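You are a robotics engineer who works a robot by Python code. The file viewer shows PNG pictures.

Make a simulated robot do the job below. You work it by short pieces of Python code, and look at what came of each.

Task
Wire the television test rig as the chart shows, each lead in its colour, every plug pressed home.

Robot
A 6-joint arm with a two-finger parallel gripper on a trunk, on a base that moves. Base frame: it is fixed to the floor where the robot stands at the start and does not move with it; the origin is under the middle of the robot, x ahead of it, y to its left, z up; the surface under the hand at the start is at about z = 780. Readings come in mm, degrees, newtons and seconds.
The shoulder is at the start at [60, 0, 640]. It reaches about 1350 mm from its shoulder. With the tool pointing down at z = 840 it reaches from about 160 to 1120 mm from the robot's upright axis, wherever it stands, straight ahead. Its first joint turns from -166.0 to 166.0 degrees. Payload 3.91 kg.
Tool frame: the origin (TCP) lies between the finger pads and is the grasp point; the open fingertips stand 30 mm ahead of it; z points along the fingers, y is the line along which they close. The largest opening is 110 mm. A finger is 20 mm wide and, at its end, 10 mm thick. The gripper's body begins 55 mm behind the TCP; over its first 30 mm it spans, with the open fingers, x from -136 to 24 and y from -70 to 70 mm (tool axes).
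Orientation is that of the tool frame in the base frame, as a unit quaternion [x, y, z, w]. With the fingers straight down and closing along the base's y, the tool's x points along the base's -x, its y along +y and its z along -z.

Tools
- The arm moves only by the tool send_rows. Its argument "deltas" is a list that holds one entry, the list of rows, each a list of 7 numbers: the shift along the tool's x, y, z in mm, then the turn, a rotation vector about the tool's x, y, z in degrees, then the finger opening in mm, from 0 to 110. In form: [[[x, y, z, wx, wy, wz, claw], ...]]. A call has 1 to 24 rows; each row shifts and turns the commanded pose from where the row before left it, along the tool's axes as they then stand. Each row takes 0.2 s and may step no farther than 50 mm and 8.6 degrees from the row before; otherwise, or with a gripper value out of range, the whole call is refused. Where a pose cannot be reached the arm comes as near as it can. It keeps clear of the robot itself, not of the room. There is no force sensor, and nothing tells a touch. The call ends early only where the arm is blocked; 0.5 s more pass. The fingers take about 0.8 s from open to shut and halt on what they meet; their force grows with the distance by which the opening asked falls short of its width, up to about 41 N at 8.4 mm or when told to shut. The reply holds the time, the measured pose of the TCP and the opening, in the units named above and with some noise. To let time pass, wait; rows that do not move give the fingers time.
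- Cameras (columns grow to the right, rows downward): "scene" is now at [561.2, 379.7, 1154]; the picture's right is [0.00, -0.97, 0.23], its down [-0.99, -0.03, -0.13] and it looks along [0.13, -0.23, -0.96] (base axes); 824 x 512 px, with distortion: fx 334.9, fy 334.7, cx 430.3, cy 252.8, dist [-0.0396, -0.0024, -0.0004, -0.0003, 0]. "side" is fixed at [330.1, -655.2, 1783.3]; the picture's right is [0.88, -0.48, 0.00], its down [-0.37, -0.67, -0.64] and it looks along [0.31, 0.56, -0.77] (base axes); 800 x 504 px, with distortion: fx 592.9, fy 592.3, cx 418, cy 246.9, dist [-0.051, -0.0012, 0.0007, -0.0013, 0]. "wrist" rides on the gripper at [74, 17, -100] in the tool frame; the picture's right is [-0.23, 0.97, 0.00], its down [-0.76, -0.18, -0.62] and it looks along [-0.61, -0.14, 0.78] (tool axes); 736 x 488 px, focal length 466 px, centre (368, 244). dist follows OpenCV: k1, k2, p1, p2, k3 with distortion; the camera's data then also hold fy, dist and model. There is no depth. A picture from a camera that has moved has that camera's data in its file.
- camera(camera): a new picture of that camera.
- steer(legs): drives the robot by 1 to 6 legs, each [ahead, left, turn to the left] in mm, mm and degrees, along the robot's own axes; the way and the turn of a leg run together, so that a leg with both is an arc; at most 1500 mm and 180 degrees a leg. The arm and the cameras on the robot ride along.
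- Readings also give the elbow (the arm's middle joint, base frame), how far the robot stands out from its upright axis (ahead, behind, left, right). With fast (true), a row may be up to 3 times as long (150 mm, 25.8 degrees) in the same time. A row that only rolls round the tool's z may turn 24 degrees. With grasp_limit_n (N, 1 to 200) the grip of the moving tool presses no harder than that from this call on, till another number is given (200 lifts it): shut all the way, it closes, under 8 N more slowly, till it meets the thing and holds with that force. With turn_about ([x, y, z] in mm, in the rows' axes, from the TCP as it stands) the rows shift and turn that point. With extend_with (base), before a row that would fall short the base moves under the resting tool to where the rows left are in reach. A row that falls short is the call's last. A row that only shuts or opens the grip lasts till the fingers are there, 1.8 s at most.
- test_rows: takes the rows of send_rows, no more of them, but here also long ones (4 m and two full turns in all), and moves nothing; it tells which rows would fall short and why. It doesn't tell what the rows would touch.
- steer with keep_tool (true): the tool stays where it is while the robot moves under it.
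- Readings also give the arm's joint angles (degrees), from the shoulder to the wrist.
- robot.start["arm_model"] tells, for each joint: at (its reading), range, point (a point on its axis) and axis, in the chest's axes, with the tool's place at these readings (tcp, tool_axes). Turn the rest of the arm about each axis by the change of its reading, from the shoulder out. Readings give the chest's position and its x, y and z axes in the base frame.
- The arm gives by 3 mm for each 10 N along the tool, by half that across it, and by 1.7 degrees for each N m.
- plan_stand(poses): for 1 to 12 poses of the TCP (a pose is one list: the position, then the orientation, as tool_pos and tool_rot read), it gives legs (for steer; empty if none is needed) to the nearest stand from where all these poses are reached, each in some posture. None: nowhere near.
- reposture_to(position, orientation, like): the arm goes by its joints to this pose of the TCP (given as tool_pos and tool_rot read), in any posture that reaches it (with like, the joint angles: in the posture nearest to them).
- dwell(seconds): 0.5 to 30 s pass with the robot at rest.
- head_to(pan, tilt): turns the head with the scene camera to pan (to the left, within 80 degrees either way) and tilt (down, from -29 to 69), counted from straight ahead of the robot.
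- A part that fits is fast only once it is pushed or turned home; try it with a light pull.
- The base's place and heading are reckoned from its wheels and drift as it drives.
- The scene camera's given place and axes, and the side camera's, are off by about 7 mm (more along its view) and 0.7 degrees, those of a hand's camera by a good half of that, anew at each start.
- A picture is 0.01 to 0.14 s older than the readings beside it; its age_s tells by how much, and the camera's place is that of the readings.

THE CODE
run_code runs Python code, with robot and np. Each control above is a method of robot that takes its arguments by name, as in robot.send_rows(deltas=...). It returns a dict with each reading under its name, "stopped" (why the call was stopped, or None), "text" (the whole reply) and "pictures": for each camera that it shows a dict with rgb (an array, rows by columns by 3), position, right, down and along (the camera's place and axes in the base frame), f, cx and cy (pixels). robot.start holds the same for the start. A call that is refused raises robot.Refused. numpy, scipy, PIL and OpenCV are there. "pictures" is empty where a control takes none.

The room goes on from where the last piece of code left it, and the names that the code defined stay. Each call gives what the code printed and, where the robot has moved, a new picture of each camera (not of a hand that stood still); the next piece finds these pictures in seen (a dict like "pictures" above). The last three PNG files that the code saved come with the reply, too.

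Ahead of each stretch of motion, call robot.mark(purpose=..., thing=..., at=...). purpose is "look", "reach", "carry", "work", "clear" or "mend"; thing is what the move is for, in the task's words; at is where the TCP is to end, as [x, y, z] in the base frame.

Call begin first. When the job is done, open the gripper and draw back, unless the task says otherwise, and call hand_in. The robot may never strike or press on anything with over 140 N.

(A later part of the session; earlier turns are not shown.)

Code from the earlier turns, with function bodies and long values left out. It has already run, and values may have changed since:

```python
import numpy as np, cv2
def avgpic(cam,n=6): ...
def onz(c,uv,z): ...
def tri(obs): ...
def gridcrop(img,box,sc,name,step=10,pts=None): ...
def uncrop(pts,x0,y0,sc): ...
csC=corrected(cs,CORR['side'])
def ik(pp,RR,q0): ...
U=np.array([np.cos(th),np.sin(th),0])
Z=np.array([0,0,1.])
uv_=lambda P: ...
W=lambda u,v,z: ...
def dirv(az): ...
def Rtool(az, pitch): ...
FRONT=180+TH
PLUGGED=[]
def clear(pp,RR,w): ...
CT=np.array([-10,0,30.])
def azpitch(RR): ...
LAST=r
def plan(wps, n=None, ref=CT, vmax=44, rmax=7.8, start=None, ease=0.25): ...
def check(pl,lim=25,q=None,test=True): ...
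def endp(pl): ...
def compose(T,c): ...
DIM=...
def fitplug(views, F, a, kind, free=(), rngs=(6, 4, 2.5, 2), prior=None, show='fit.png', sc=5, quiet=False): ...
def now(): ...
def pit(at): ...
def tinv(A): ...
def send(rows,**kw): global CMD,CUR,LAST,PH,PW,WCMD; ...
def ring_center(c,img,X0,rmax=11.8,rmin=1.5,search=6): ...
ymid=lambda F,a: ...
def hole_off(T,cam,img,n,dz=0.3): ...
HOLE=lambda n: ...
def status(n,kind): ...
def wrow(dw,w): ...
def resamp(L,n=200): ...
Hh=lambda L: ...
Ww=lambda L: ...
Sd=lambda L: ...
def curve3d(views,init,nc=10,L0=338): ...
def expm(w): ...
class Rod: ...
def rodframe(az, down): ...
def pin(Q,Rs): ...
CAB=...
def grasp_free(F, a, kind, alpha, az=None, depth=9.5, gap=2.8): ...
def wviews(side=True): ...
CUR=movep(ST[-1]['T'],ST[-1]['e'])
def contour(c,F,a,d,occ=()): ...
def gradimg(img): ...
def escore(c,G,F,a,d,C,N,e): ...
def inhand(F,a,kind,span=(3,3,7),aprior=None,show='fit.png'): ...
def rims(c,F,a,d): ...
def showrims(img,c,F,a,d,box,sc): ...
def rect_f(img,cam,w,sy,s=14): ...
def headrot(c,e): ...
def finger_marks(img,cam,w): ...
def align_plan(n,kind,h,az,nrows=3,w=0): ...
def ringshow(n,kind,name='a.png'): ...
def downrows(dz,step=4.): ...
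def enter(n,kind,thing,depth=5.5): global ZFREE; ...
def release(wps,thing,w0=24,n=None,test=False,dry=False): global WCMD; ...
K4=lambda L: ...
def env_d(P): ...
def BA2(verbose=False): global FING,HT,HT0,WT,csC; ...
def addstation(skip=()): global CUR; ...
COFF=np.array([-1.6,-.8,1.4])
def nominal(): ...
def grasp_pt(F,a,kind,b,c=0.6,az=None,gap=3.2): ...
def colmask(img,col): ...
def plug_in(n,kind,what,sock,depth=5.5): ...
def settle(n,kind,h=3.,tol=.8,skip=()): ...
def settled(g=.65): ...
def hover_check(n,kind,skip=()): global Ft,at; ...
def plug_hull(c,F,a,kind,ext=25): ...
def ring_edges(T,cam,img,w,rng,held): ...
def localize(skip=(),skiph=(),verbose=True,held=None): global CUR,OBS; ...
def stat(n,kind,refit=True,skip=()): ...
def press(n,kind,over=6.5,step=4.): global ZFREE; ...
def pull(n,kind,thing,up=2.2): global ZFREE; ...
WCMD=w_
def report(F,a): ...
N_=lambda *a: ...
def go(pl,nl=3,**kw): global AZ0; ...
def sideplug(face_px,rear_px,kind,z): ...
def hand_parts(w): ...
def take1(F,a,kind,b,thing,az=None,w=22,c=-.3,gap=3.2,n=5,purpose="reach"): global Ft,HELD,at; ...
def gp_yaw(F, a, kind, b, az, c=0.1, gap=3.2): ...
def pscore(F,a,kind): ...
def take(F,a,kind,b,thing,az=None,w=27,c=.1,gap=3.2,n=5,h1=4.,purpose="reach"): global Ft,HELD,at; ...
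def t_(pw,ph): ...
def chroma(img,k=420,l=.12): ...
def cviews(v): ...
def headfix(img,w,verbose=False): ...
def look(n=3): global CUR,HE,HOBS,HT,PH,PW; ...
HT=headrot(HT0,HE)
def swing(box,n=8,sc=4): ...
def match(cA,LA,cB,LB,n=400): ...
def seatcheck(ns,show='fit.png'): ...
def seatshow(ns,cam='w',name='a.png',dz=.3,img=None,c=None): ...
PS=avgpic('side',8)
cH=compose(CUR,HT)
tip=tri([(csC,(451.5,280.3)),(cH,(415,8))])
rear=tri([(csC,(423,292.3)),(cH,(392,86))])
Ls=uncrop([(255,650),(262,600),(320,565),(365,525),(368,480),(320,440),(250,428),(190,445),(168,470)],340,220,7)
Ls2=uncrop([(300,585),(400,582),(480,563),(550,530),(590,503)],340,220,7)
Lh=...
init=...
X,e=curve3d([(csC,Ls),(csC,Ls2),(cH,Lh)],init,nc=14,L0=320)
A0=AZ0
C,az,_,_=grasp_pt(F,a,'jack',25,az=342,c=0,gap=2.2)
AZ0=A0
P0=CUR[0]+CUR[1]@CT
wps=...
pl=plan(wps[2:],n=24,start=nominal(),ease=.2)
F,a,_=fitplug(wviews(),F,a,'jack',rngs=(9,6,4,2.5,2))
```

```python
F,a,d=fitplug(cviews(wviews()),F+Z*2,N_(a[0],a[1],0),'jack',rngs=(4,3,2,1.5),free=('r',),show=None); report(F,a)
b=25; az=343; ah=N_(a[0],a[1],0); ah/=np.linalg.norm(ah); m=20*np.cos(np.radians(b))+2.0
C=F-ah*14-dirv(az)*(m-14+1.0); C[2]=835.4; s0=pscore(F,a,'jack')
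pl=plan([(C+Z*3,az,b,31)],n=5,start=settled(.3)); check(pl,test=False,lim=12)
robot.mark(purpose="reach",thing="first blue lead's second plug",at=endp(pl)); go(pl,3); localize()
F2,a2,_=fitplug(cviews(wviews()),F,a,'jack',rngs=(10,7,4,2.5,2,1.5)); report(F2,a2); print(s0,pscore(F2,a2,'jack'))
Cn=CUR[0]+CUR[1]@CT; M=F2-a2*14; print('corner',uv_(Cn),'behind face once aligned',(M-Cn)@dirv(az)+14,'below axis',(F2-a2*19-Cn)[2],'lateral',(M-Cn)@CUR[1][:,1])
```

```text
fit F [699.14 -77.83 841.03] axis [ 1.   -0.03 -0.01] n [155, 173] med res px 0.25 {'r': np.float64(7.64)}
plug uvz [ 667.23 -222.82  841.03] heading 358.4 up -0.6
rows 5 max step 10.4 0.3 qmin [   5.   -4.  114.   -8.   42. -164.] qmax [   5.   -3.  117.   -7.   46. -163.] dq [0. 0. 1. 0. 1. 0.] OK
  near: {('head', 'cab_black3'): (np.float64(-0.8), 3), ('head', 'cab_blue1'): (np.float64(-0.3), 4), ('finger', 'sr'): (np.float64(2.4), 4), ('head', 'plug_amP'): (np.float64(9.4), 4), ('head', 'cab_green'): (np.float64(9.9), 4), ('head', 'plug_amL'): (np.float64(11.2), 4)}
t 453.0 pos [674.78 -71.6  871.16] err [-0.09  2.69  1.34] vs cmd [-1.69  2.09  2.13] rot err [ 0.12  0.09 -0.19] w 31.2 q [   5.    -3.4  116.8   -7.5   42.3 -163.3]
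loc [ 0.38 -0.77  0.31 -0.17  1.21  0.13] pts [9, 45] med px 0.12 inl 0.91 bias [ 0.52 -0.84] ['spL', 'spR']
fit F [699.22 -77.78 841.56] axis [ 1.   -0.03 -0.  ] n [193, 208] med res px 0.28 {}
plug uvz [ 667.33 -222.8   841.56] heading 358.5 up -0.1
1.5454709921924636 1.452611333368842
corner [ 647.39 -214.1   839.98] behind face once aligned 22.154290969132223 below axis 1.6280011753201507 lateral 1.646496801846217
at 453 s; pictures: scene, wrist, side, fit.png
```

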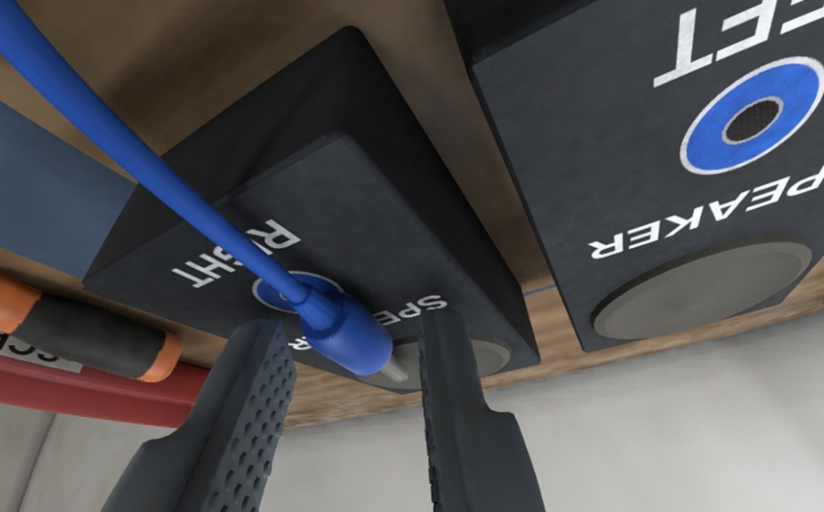

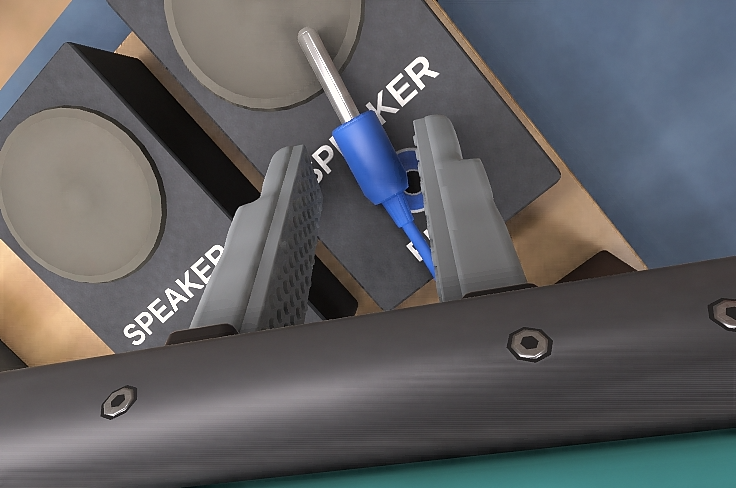

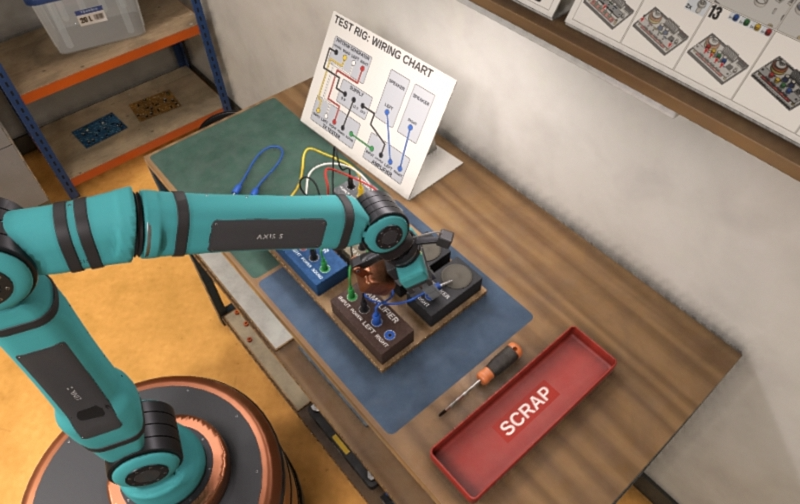

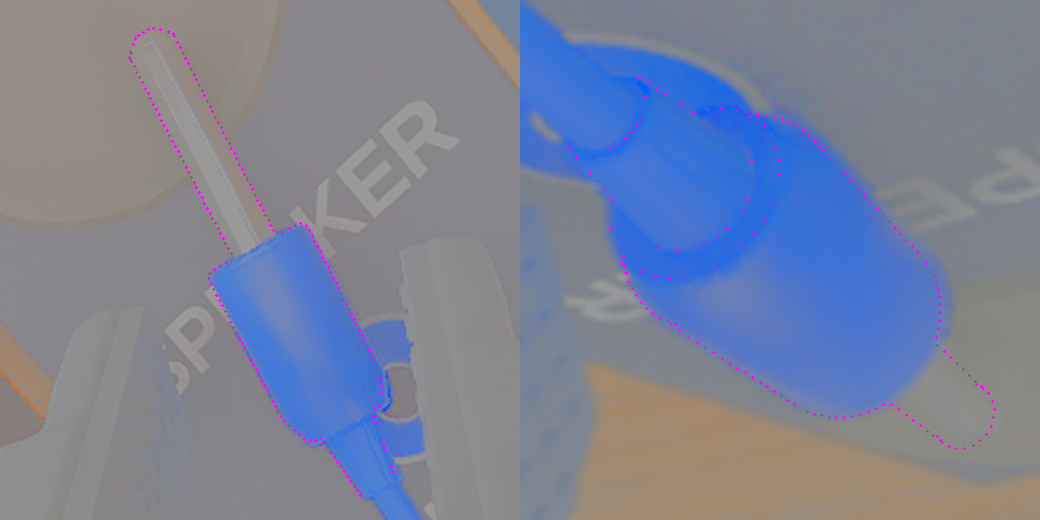

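```python
d=dirv(az)*3.6+1.6*CUR[1][:,1]-6.0*Z
send([wrow(d*.6,30),wrow(d*.4,28),[0,0,0,0,0,0,0]]); look(); print(LAST['width'],uv_(CUR[0]+CUR[1]@CT)); HELD='jack'
al=np.radians(65); at=N_(np.sin(al),0,np.cos(al)); Ft=CT+at*20.3+N_(at[2],0,-at[0])*7
Ft,at=inhand(Ft,at,'jack',span=(3.5,3,5)); n_=np.array([at[2],0,-at[0]]); print('corner gap',round((Ft-np.array([10,0,30]))@at,1),'depth',round((Ft-CT)@n_,1))
```

```text
12.6 [ 649.67 -216.16  834.58]
grid [11.36  0.   32.23] 65.0 1.47 refined [11.62  0.02 32.12] 65.3 yaw 0.8
corner gap 2.4 depth 7.1
at 454 s; pictures: scene, wrist, side, fit.png
```

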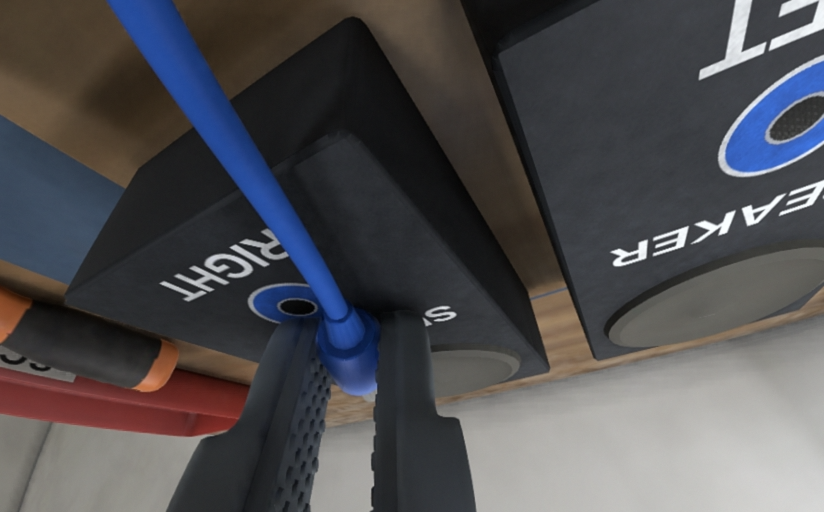

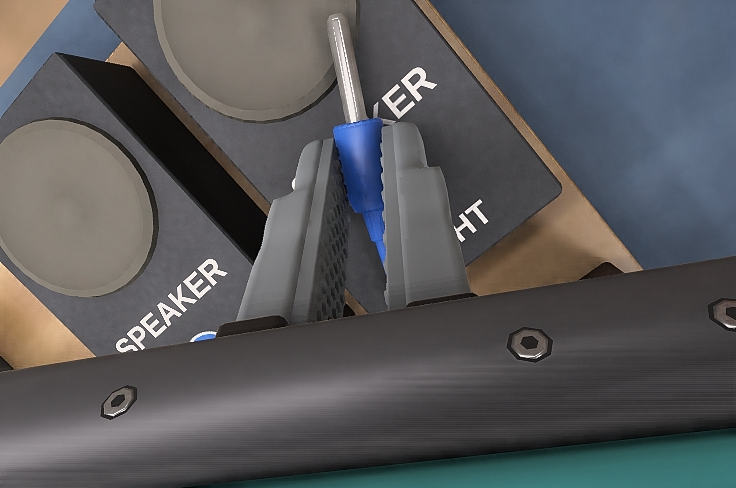

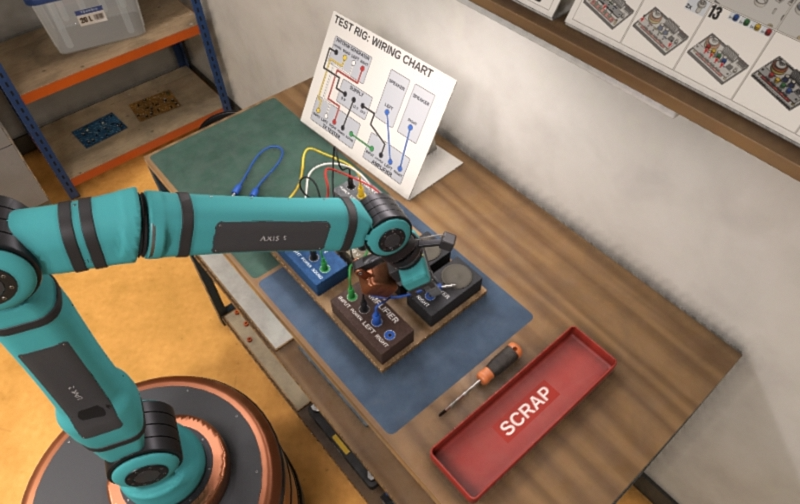

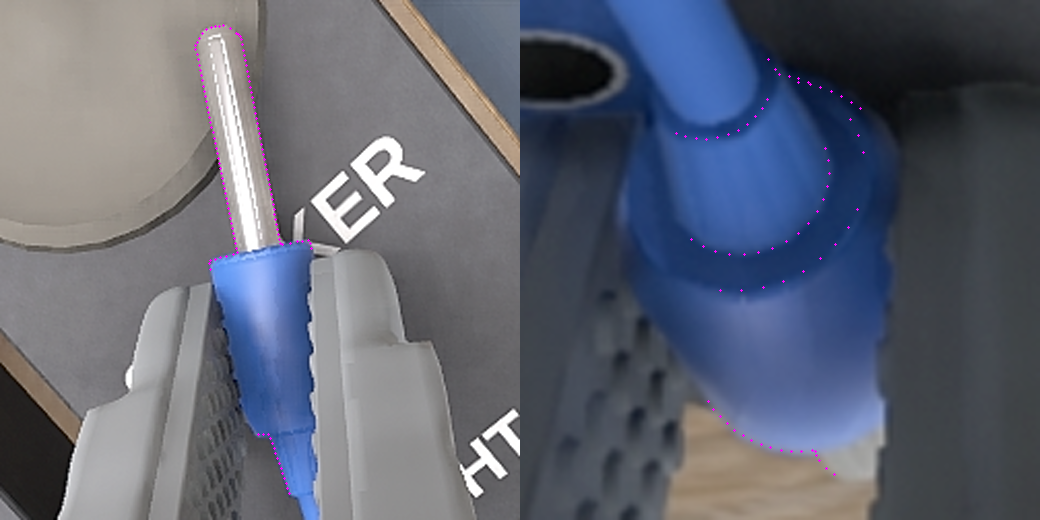

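```python
pt_=pit(at); CAB.pop('blue1',None)
robot.mark(purpose="carry",thing="first blue lead, second plug to the left speaker",at=[float(v) for v in CUR[0]+Z*30])
send([wrow([0,0,z],0) for z in (3,7,10,10)]); look(2); print(LAST['width'])
if LAST['width']>9:
    Ft,at=inhand(Ft,at,'jack',span=(2,2,4)); pt_=pit(at)
    hov=HOLE('spL')+Z*(DIM['jack']['lp']+6.5)
    wps=[(W(668,-223,905),339,9,0),(W(665,-213,965),321,-22,0),(W(650,-175,1012),298,-53,0),(W(642,-135,968),287,pt_,0),(W(641,-129,908),287,pt_,0),(hov,287,pt_,0)]
    pl=plan(wps,ref=Ft,n=24,start=nominal(),ease=.28); check(pl,test=False,lim=22)
    robot.mark(purpose="carry",thing="first blue lead, second plug to the left speaker",at=endp(pl)); go(pl,4)
    hover_check('spL','jack')
```

```text
12.6
grid [11.6   0.02 32.16] 65.3 1.41 refined [11.61 -0.05 32.27] 65.3 yaw 0.7
rows 24 max step 33.6 7.2 qmin [   5.   -3.   83.   -7.   46. -165.] qmax [  17.   14.  114.   53.  116. -123.] dq [1. 2. 6. 6. 8. 5.] LIMIT
  near: {('head', 'cab_black3'): (np.float64(19.8), 0)}
t 458.9 pos [ 687.95  -56.21 1036.1 ] err [ 27.35 -39.74 140.47] vs cmd [ 25.75 -40.54 141.87] rot err [-17.97  -9.32  16.62] w 12.6 q [  14.1   12.8   84.5   32.   115.1 -133.2]
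grid [11.72 -0.05 32.02] 65.8 1.54 refined [11.73 -0.09 32.07] 66.0 yaw 0.2
loc [ 0.08 -0.17 -0.04  0.28  0.08  0.21] pts [211] med px 0.1 inl 0.98 bias [0.26] ['amI', 'amL', 'amP', 'amR', 'pgR', 's12', 's19', 'spL', 'spR']
tip-hole uvz [ 19.62 -64.97 141.99] face [ 15.48 -55.43 169.7 ] lean deg [  8.   -18.47]
at 459 s; pictures: scene, wrist, side, fit.png, a.png
```

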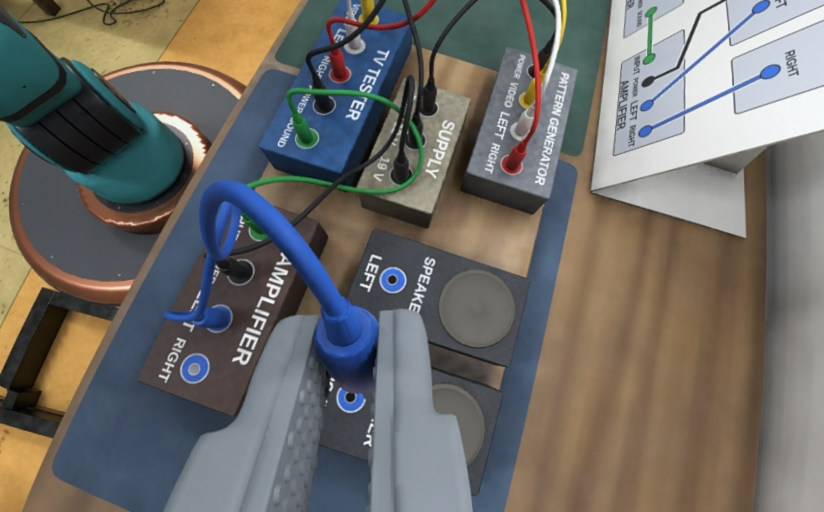

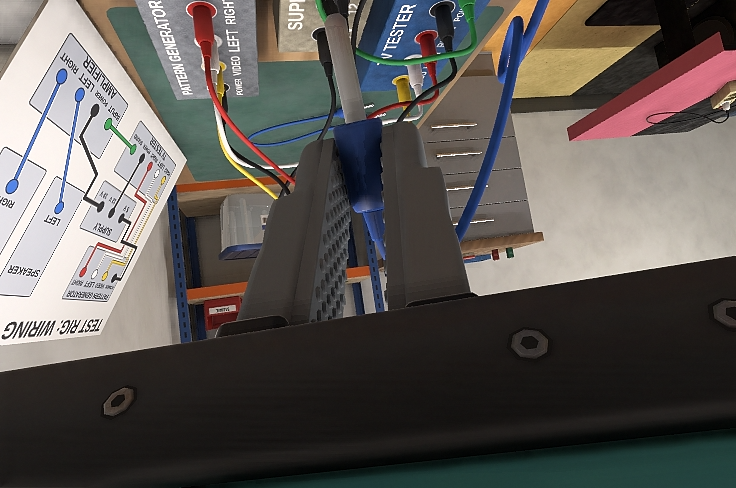

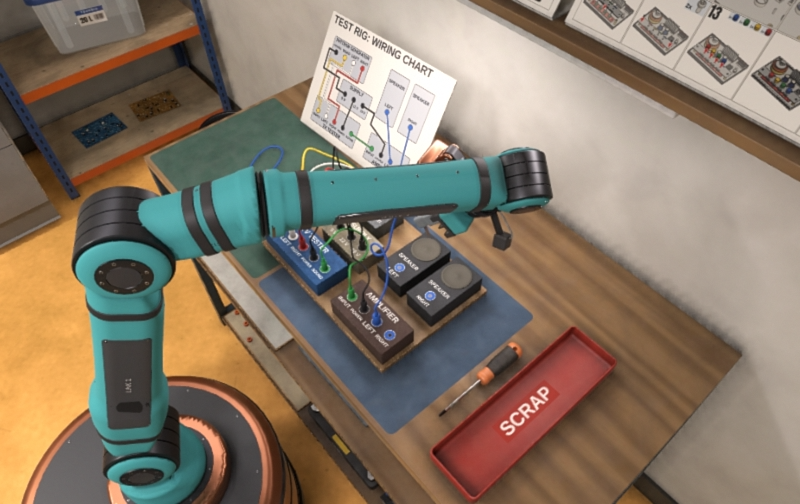

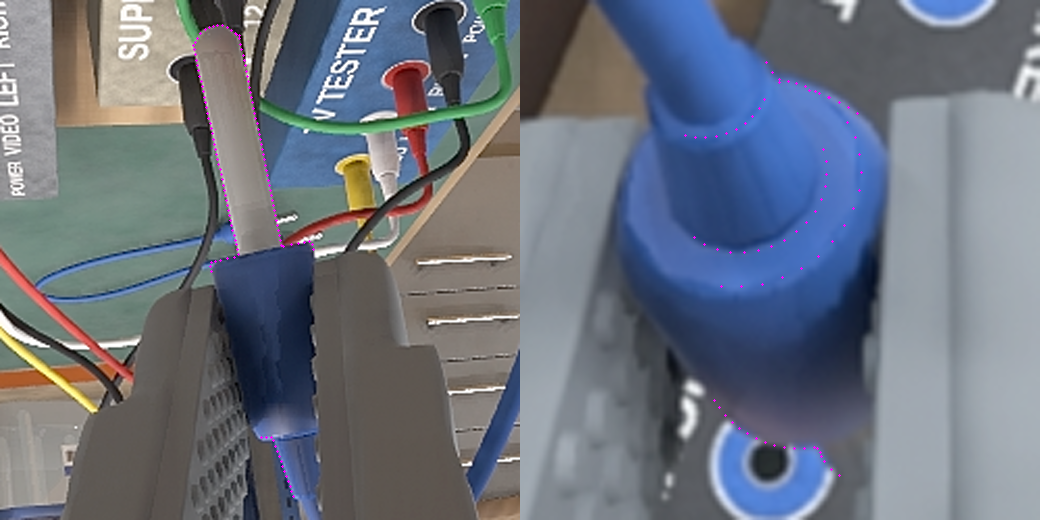

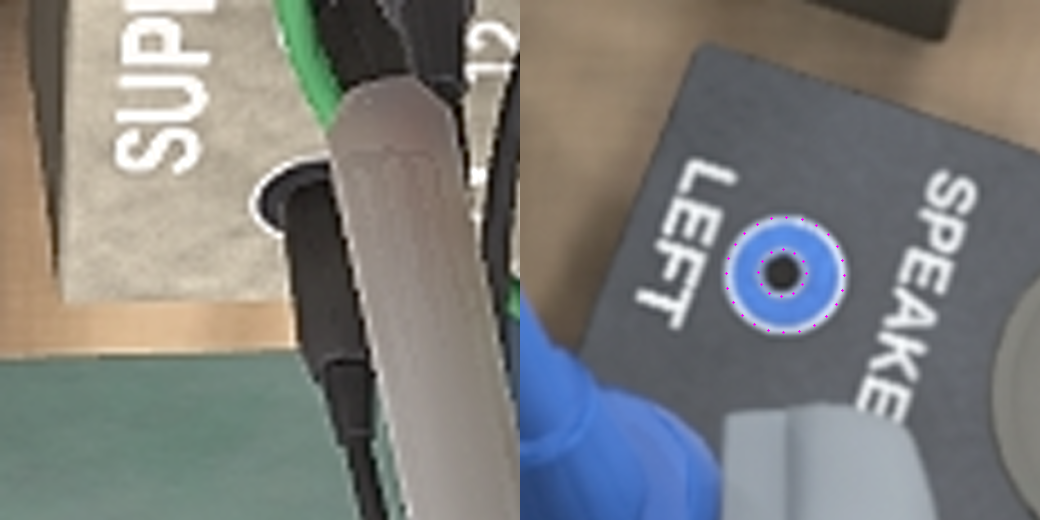

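```python
import inspect
from PIL import Image
for c in ['side','wrist','scene']:
    r=robot.camera(camera=c); Image.fromarray(r['pictures'][c]['rgb']).resize((r['pictures'][c]['rgb'].shape[1]*3//2,r['pictures'][c]['rgb'].shape[0]*3//2),Image.LANCZOS).save(c+'_n.png')
print(r['text'])
print(azpitch(CUR[1]), uv_(CUR[0]+CUR[1]@Ft), uv_(HOLE('spL')),WCMD)
```

```text
taken
(np.float64(304.11779711819645), np.float64(-45.41245164617417)) [ 655.88 -185.79 1005.2 ] [ 640.4  -130.36  835.49] 0.0
at 459 s; pictures: side_n.png, wrist_n.png, scene_n.png
```

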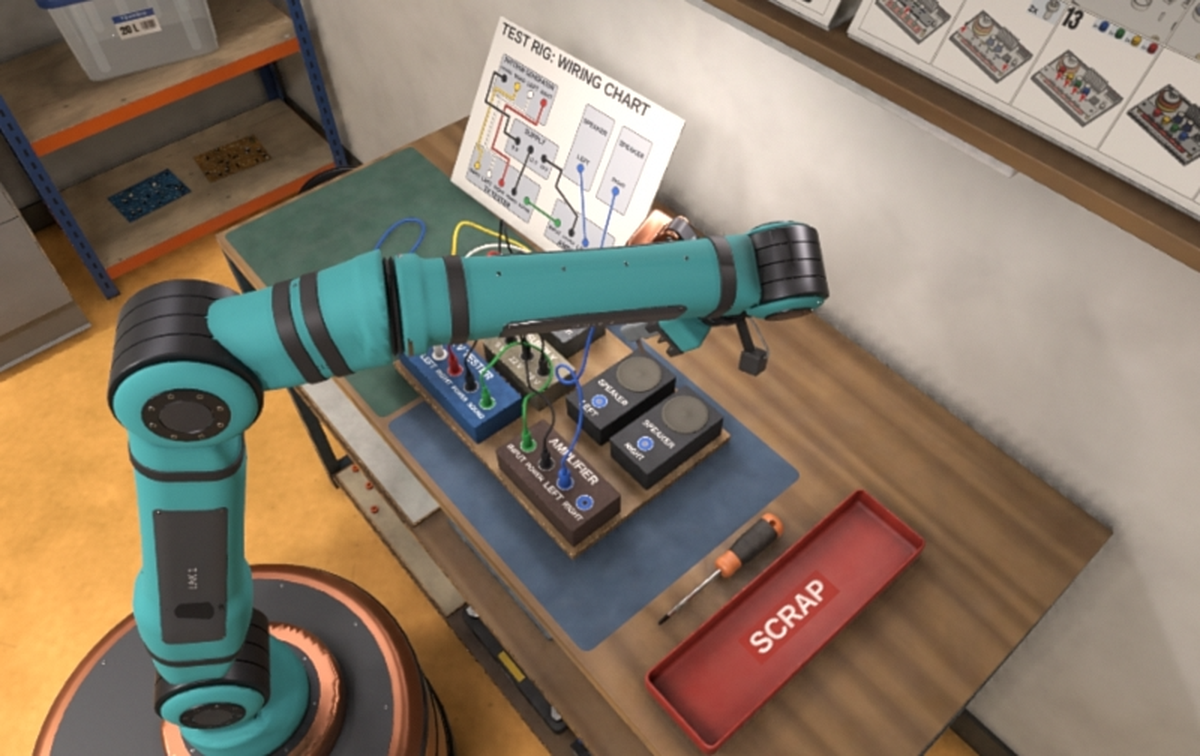

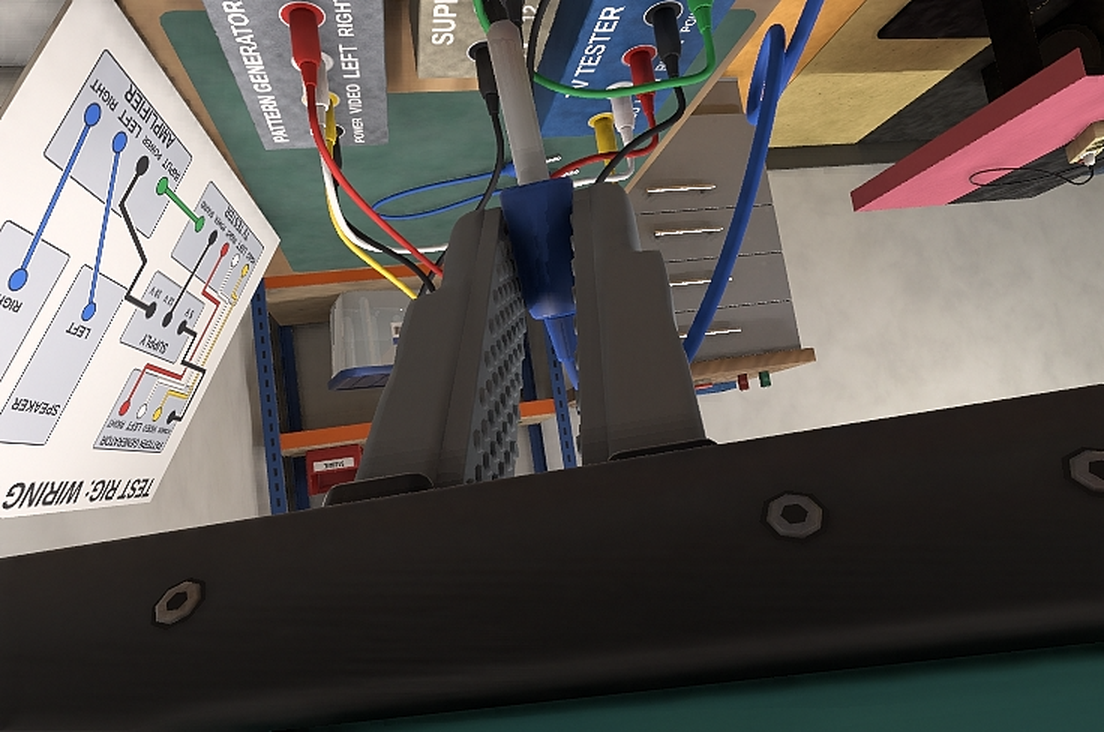

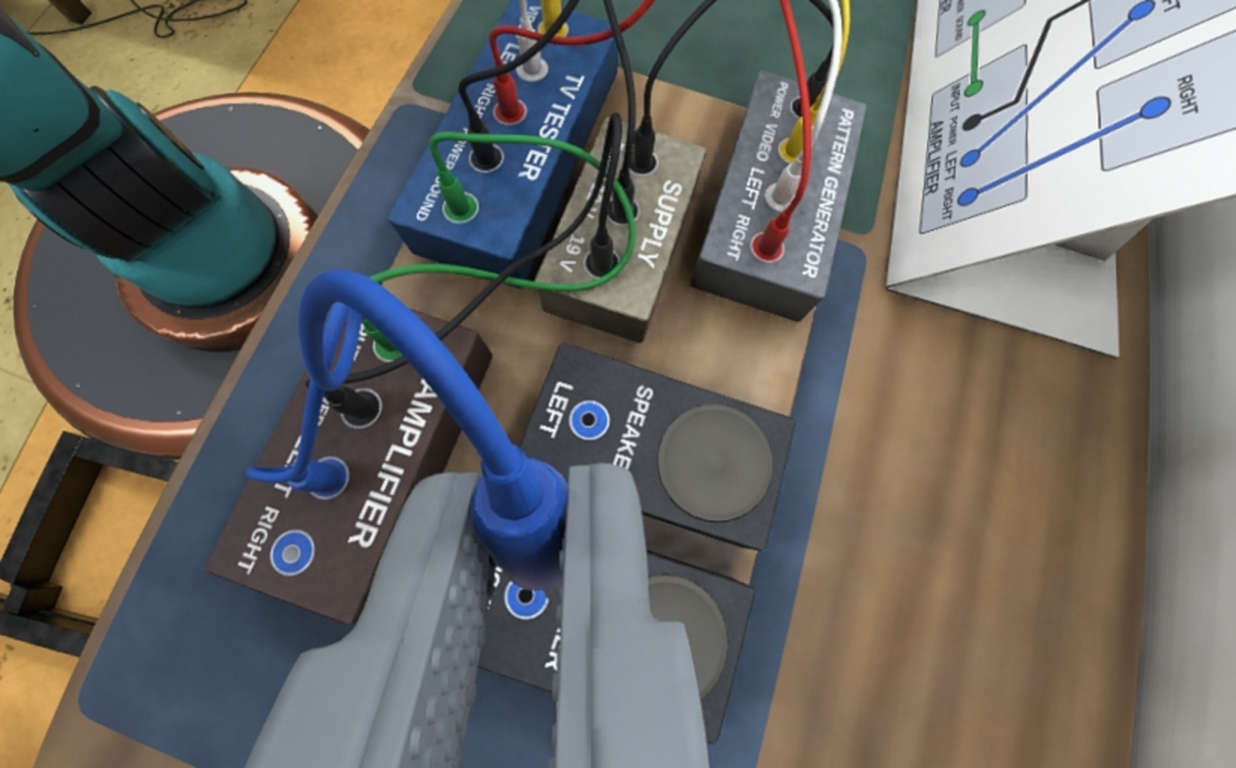

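```python
print(robot.test_rows(deltas=[[[0,0,0,0,0,0,0]]])['text'][:500])
CMD=(CUR[0]-COFF,CUR[1]); AZ0=304.1
H=HOLE('spL'); lp=DIM['jack']['lp']
for azs in (282,):
    pl=plan([(W(647,-150,955),292,-56,0),(H+Z*(lp+30),azs+1,pit(at)+1,0),(H+Z*(lp+9),azs,pit(at),0)],ref=Ft,n=10,start=now())
    check(pl,test=True)
print(pit(at))
```

```text
every row is in reach
rows 10 max step 23.6 4.4 qmin [  14.   11.   85.   33.  101. -133.] qmax [  17.   13.  107.   54.  115. -126.] dq [1. 1. 3. 3. 2. 2.] OK
  near: {('wcam', 'sr'): (np.float64(24.9), 9)}
  test: every row is in reach
-65.97522508229699
at 459 s; pictures: scene, wrist, side
```

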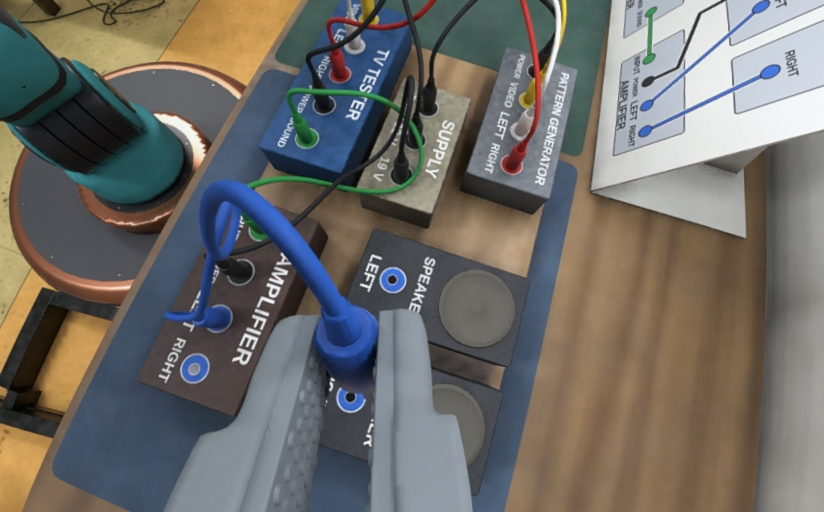

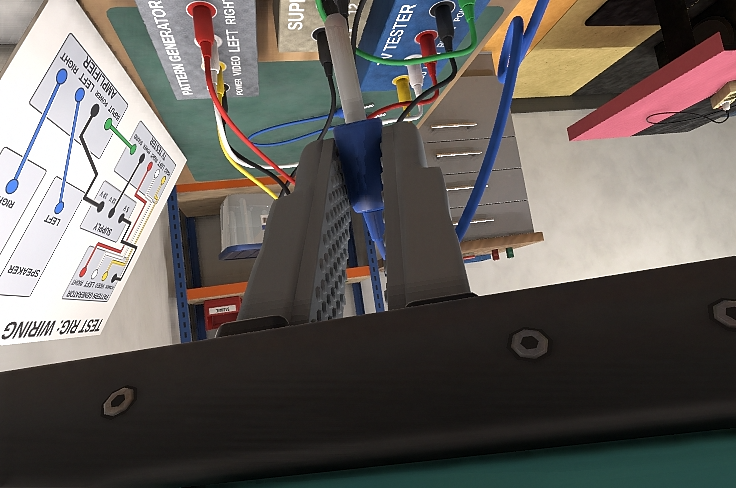

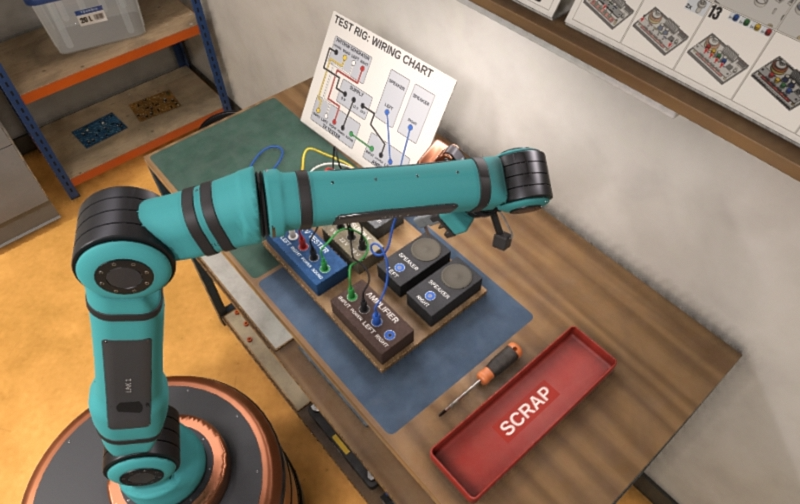

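```python
pl=plan([(W(647,-150,955),291,-56,0),(H+Z*(lp+32),283,pit(at)+1,0),(H+Z*(lp+10),282,pit(at),0)],ref=Ft,n=9,start=now())
check(pl,test=True)
robot.mark(purpose="carry",thing="blue lead's plug to the left speaker's socket",at=endp(pl)); go(pl)
print(LAST.get('out of reach, approached as far as the arm can'))
hover_check('spL','jack')
```

```text
rows 9 max step 27.0 4.9 qmin [  14.   11.   85.   33.  101. -132.] qmax [  17.   13.  107.   54.  115. -126.] dq [1. 1. 4. 4. 2. 2.] OK
  near: {}
  test: every row is in reach
t 461.3 pos [659.53 -19.14 897.96] err [ 1.03 -2.08 -0.9 ] vs cmd [-0.57 -2.88  0.5 ] rot err [-0.38 -0.16 -0.17] w 12.6 q [  17.6   11.6  107.5   53.8  100.7 -129.5]
None
grid [11.56 -0.1  31.83] 66.0 1.56 refined [11.68 -0.13 32.08] 66.4 yaw 0.2
loc [-0.17  0.11 -0.67  0.46  0.09  0.16] pts [21, 241] med px 0.22 inl 0.91 bias [-1.3   0.01] ['amI', 'amP', 'pgL', 'pgP', 'pgR', 'pgV', 's12', 's19', 's5', 'spL', 'tvL', 'tvP', 'tvR', 'tvS']
tip-hole uvz [ 0.44 -2.22  8.51] face [ 0.5  -2.05 38.11] lean deg [-0.11 -0.33]
at 461 s; pictures: scene, wrist, side, fit.png, a.png
```

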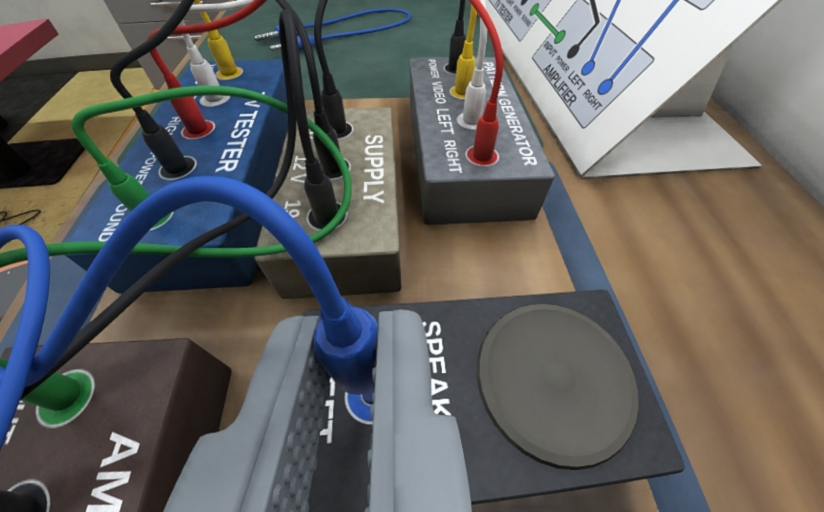

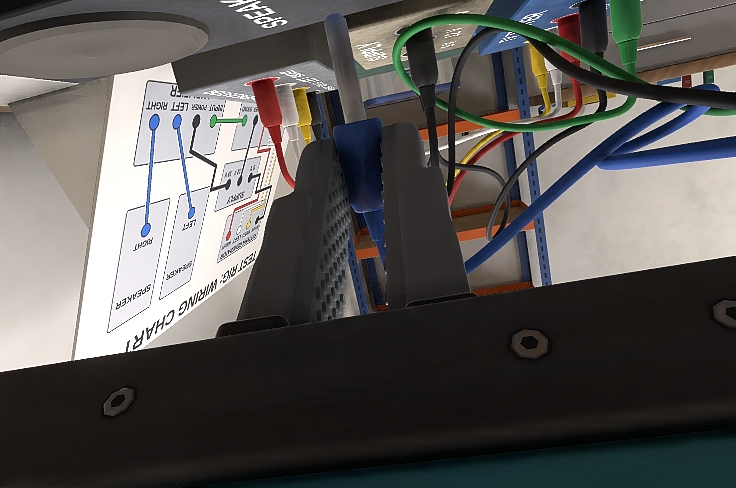

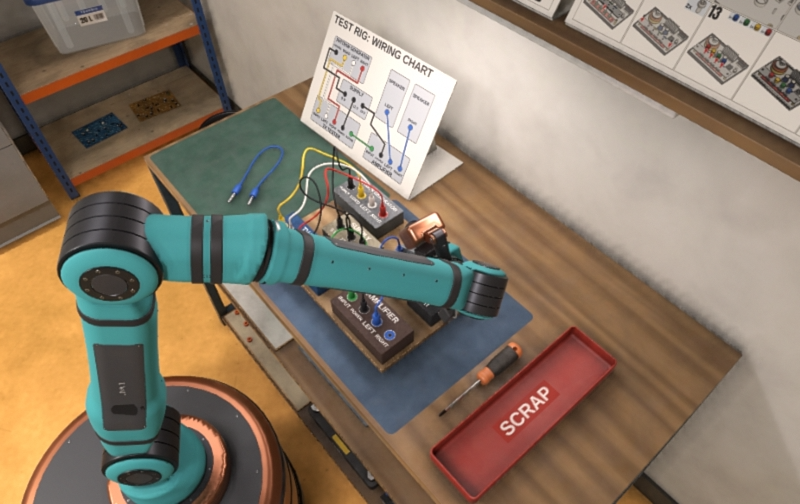

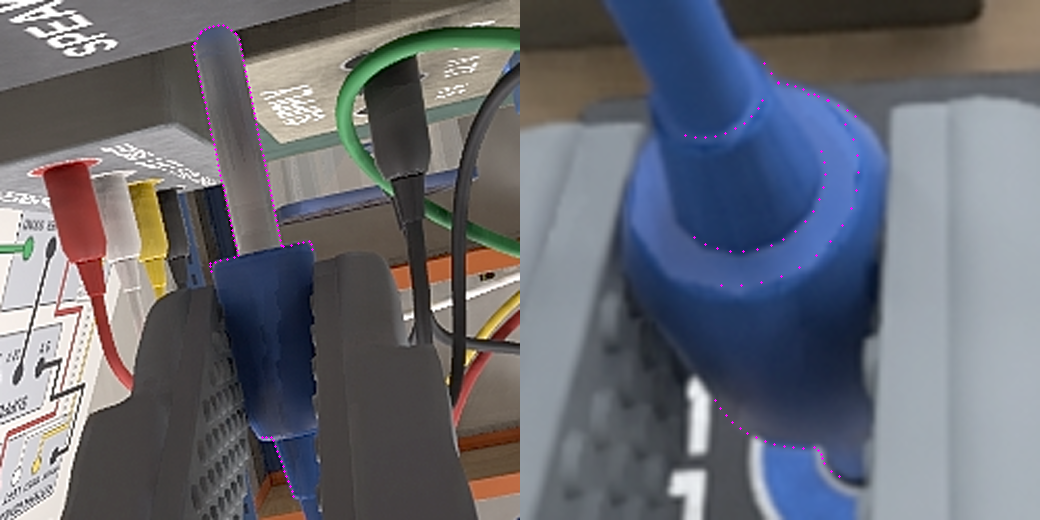

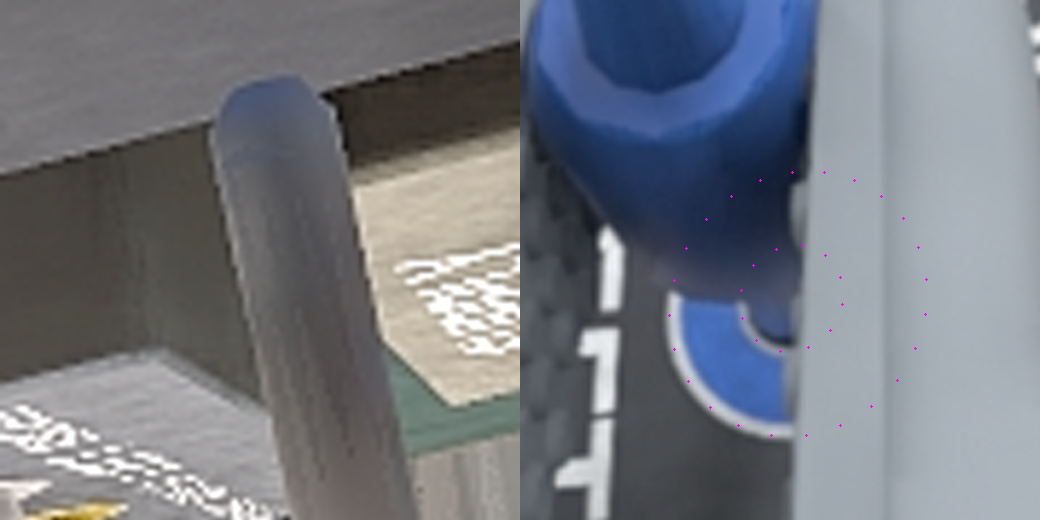

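```python
CMD=(CUR[0]-np.array([-1.5,-0.3,1.4]),CMD[1])
ok=plug_in('spL','jack','blue',"the left speaker's socket",depth=8)
```

```text
tip-hole uvz [ 0.44 -2.22  8.51] face [ 0.5  -2.05 38.11] lean deg [-0.11 -0.33]
tip-hole uvz [ 0.96 -0.8   3.69] face [ 1.04 -0.67 33.29] lean deg [-0.16 -0.24]
tip-hole uvz [ 0.96 -0.8   3.69] face [ 1.04 -0.67 33.29] lean deg [-0.16 -0.24]
  grip shift [-0.   0.   0.1] turn 0.2
tip-hole uvz [-0.56 -0.22 -6.71] face [-0.54 -0.14 22.89] lean deg [-0.04 -0.16]
  give 1.3
  grip shift [ 0.   0.1 -0.1] turn -0.4
tip-hole uvz [  0.06  -0.28 -29.27] face [ 0.09 -0.35  0.33] lean deg [-0.07  0.14]
  give 6.8
  grip shift [ 0.   0.1 -0.1] turn -0.2
tip-hole uvz [  0.    -0.4  -29.18] face [ 0.14 -0.22  0.42] lean deg [-0.27 -0.36]
  give -1.8
HOME
at 466 s; pictures: scene, wrist, side, a.png
```

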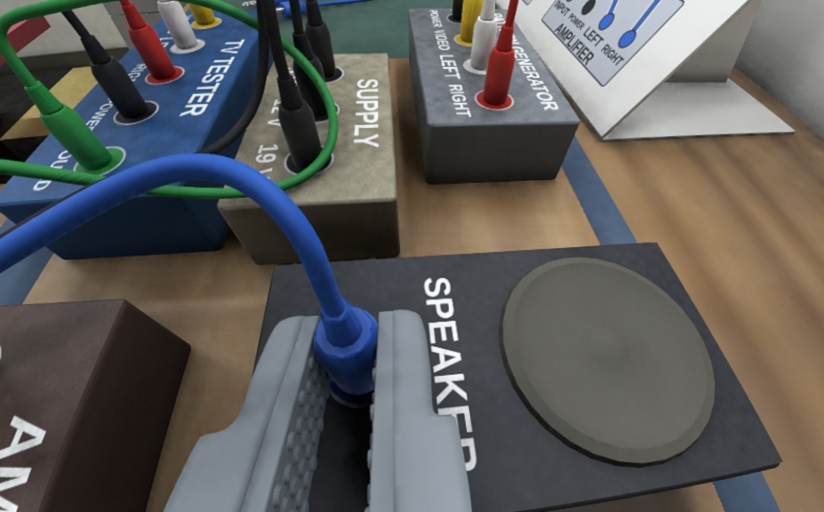

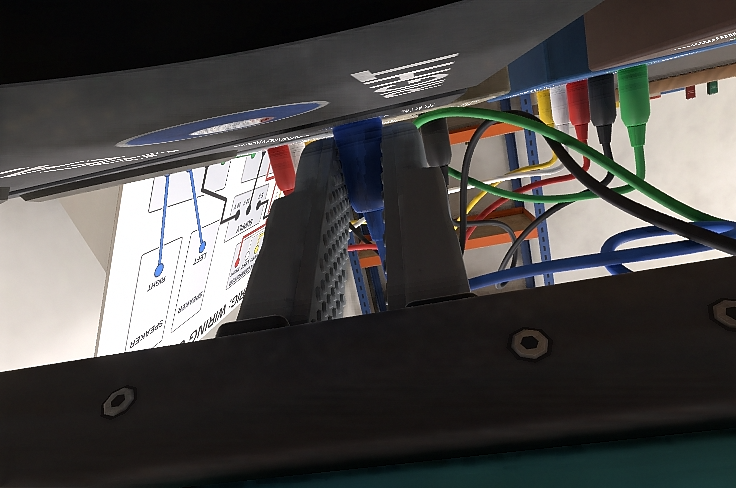

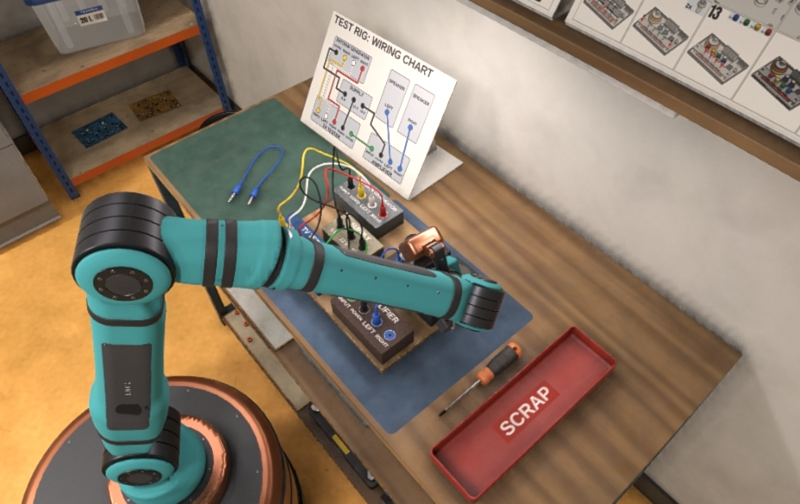

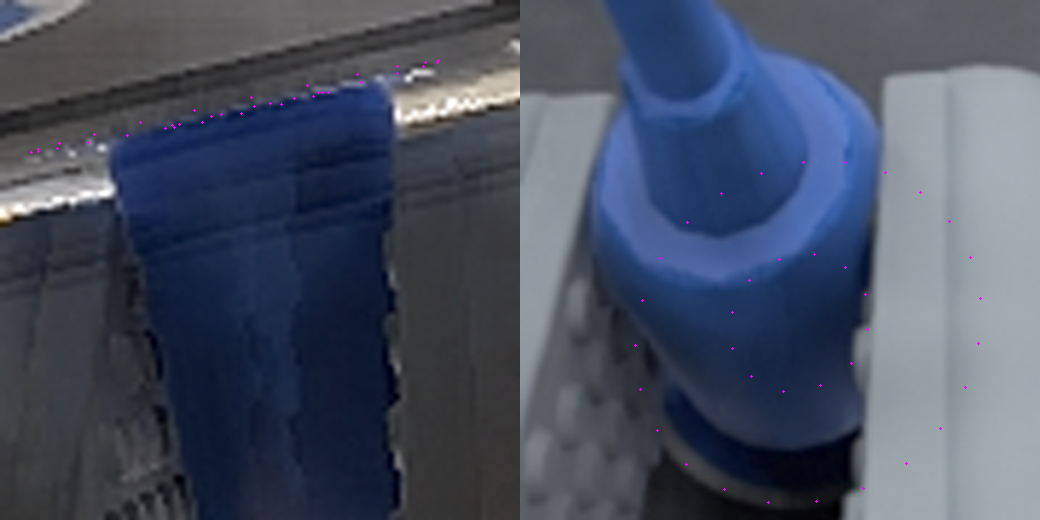

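```python
PLUGGED.append('spL')
PS=avgpic('side',6)
Image.fromarray(gridcrop((255*(PS['rgb']/255.)**.75).astype(np.uint8),(210,135,310,215),10,10)).save('a.png')
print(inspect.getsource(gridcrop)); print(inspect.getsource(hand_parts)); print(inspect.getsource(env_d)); print(type(CAB), list(CAB.keys()) if isinstance(CAB,dict) else len(CAB))
```

```text
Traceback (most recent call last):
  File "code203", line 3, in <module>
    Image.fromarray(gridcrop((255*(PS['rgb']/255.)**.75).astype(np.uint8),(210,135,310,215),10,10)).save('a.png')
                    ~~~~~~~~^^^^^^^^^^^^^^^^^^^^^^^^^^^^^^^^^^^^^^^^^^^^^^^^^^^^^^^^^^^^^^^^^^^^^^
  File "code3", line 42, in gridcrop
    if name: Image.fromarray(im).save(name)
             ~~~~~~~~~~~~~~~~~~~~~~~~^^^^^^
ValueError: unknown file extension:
at 466 s; pictures: none, as the robot has not moved
```

```python
gridcrop((255*(PS['rgb']/255.)**.75).astype(np.uint8),(210,135,310,215),10,'a.png')
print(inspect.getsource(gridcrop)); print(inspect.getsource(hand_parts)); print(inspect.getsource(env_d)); print(type(CAB), list(CAB.keys()) if isinstance(CAB,dict) else len(CAB))
print(PLUGGED)
```

```text
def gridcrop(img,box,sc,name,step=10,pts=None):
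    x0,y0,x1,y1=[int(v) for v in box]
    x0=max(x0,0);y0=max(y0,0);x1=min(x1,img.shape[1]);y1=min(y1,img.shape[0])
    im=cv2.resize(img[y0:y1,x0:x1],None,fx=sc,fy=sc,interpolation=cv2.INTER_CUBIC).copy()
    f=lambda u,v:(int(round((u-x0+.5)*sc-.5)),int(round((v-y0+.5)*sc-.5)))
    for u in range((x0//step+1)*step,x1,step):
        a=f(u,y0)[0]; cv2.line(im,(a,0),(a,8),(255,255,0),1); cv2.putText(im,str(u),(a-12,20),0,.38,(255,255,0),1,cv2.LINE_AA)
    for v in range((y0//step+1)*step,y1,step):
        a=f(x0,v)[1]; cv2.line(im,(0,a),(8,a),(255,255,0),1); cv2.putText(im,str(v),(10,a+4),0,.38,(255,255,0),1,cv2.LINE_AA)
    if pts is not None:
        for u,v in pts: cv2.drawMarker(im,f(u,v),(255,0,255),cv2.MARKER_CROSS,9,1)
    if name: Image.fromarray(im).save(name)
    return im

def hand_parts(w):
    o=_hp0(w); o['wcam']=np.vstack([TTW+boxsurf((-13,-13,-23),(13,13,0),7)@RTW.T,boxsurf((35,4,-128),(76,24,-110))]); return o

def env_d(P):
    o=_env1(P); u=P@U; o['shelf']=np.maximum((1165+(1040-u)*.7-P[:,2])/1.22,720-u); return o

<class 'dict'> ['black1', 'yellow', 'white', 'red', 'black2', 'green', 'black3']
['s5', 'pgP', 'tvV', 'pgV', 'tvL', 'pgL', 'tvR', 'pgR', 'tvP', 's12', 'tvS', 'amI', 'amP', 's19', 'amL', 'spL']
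at 466 s; pictures: a.png
```

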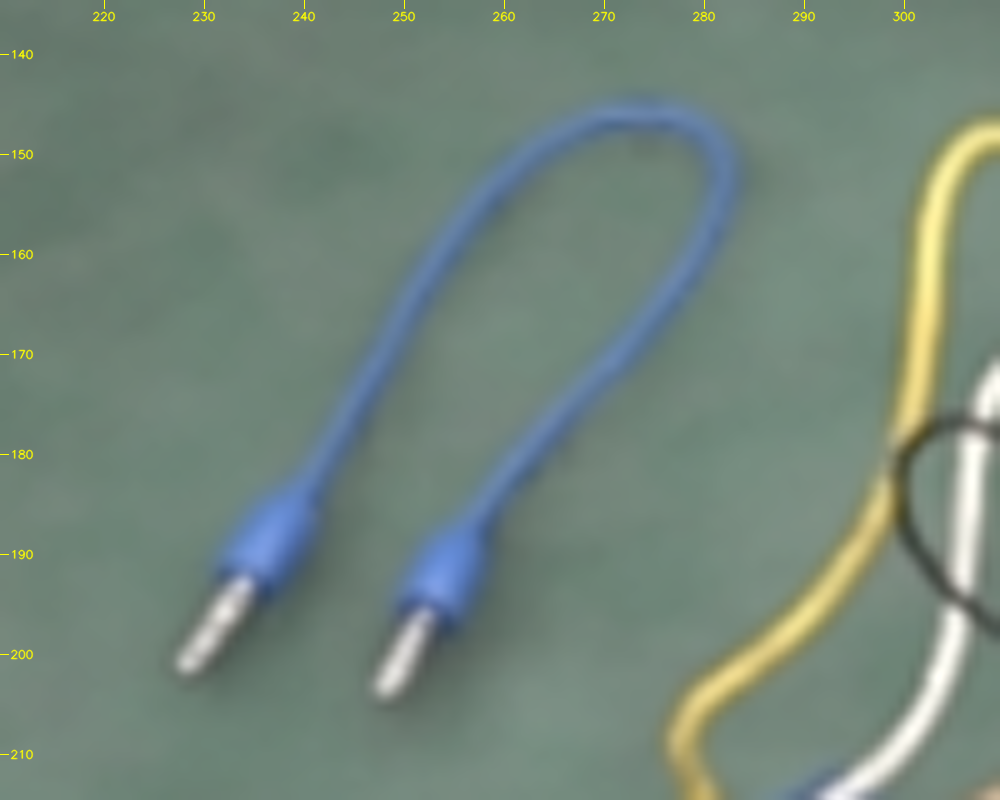

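```python
F3,a3=sideplug((234.3,192.6),(239.5,184.5),'jack',788)
F4,a4=sideplug((252.4,195.9),(256.3,187.3),'jack',788)
for (fp,tp) in (((234.3,192.6),(228,201.5)),((252.4,195.9),(247.8,204))):
    q=onz(csC,[fp,tp],788); d=q[1]-q[0]; print(uv_(q[0]),np.degrees(np.arctan2(d[1],d[0]))%360,np.linalg.norm(d))
lp_=onz(csC,[(241,182),(250,165),(260,152),(273,146),(282,151),(279,161),(270,172),(258,186)],783)
print(np.array([uv_(p) for p in lp_]).round())
print(DIM['jack'])
for k,v in CAB.items(): print(k,np.array([uv_(p) for p in v[::max(1,len(v)//8)]]).round().tolist())
```

```text
plug uvz [512.48 331.59 788.  ] heading 225.2 up -0.0
plug uvz [541.63 294.94 788.  ] heading 231.1 up 0.1
[512.76 330.62 788.  ] 223.90689431575473 30.895406685043707
[539.6  292.08 788.  ] 228.1353474253386 27.31677478814963
[[545. 357. 783.]
 [594. 396. 783.]
 [639. 422. 783.]
 [676. 420. 783.]
 [683. 388. 783.]
 [656. 360. 783.]
 [618. 341. 783.]
 [569. 317. 783.]]
{'rp': 3.15, 'lp': 29.6, 'r': 7.35, 'l1': 21.2, 'r2': 5.7, 'l2': 25.5, 'r3': 3.95, 'r4': 2.6, 'l3': 36}
black1 [[617.0, 38.0, 872.0], [615.0, 54.0, 904.0], [626.0, 84.0, 921.0], [633.0, 124.0, 930.0], [640.0, 150.0, 951.0], [650.0, 134.0, 974.0], [651.0, 114.0, 937.0], [677.0, 121.0, 912.0], [705.0, 127.0, 889.0]]
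yellow [[525.0, 121.0, 872.0], [526.0, 123.0, 911.0], [539.0, 131.0, 950.0], [565.0, 135.0, 978.0], [604.0, 129.0, 987.0], [643.0, 119.0, 978.0], [674.0, 108.0, 956.0], [696.0, 96.0, 925.0], [707.0, 86.0, 888.0]]
white [[525.0, 84.0, 872.0], [527.0, 87.0, 910.0], [540.0, 92.0, 944.0], [568.0, 93.0, 969.0], [605.0, 87.0, 978.0], [640.0, 78.0, 971.0], [669.0, 66.0, 950.0], [692.0, 55.0, 922.0], [706.0, 47.0, 888.0]]
red [[525.0, 45.0, 872.0], [527.0, 47.0, 909.0], [539.0, 55.0, 944.0], [568.0, 60.0, 967.0], [604.0, 55.0, 976.0], [639.0, 43.0, 968.0], [668.0, 29.0, 948.0], [691.0, 17.0, 921.0], [706.0, 8.0, 888.0]]
black2 [[525.0, 7.0, 872.0], [527.0, 13.0, 912.0], [534.0, 29.0, 948.0], [535.0, 54.0, 991.0], [523.0, 81.0, 989.0], [528.0, 77.0, 952.0], [558.0, 48.0, 931.0], [589.0, 26.0, 914.0], [611.0, 8.0, 889.0]]
green [[525.0, -32.0, 872.0], [549.0, -23.0, 896.0], [588.0, -6.0, 892.0], [621.0, -14.0, 867.0], [628.0, -43.0, 839.0], [590.0, -65.0, 846.0], [563.0, -83.0, 871.0], [538.0, -110.0, 894.0]]
black3 [[525.0, -161.0, 872.0], [538.0, -151.0, 897.0], [564.0, -121.0, 884.0], [576.0, -89.0, 865.0], [584.0, -54.0, 851.0], [598.0, -22.0, 865.0], [607.0, -4.0, 906.0], [617.0, -32.0, 907.0]]
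at 466 s; pictures: none, as the robot has not moved
```

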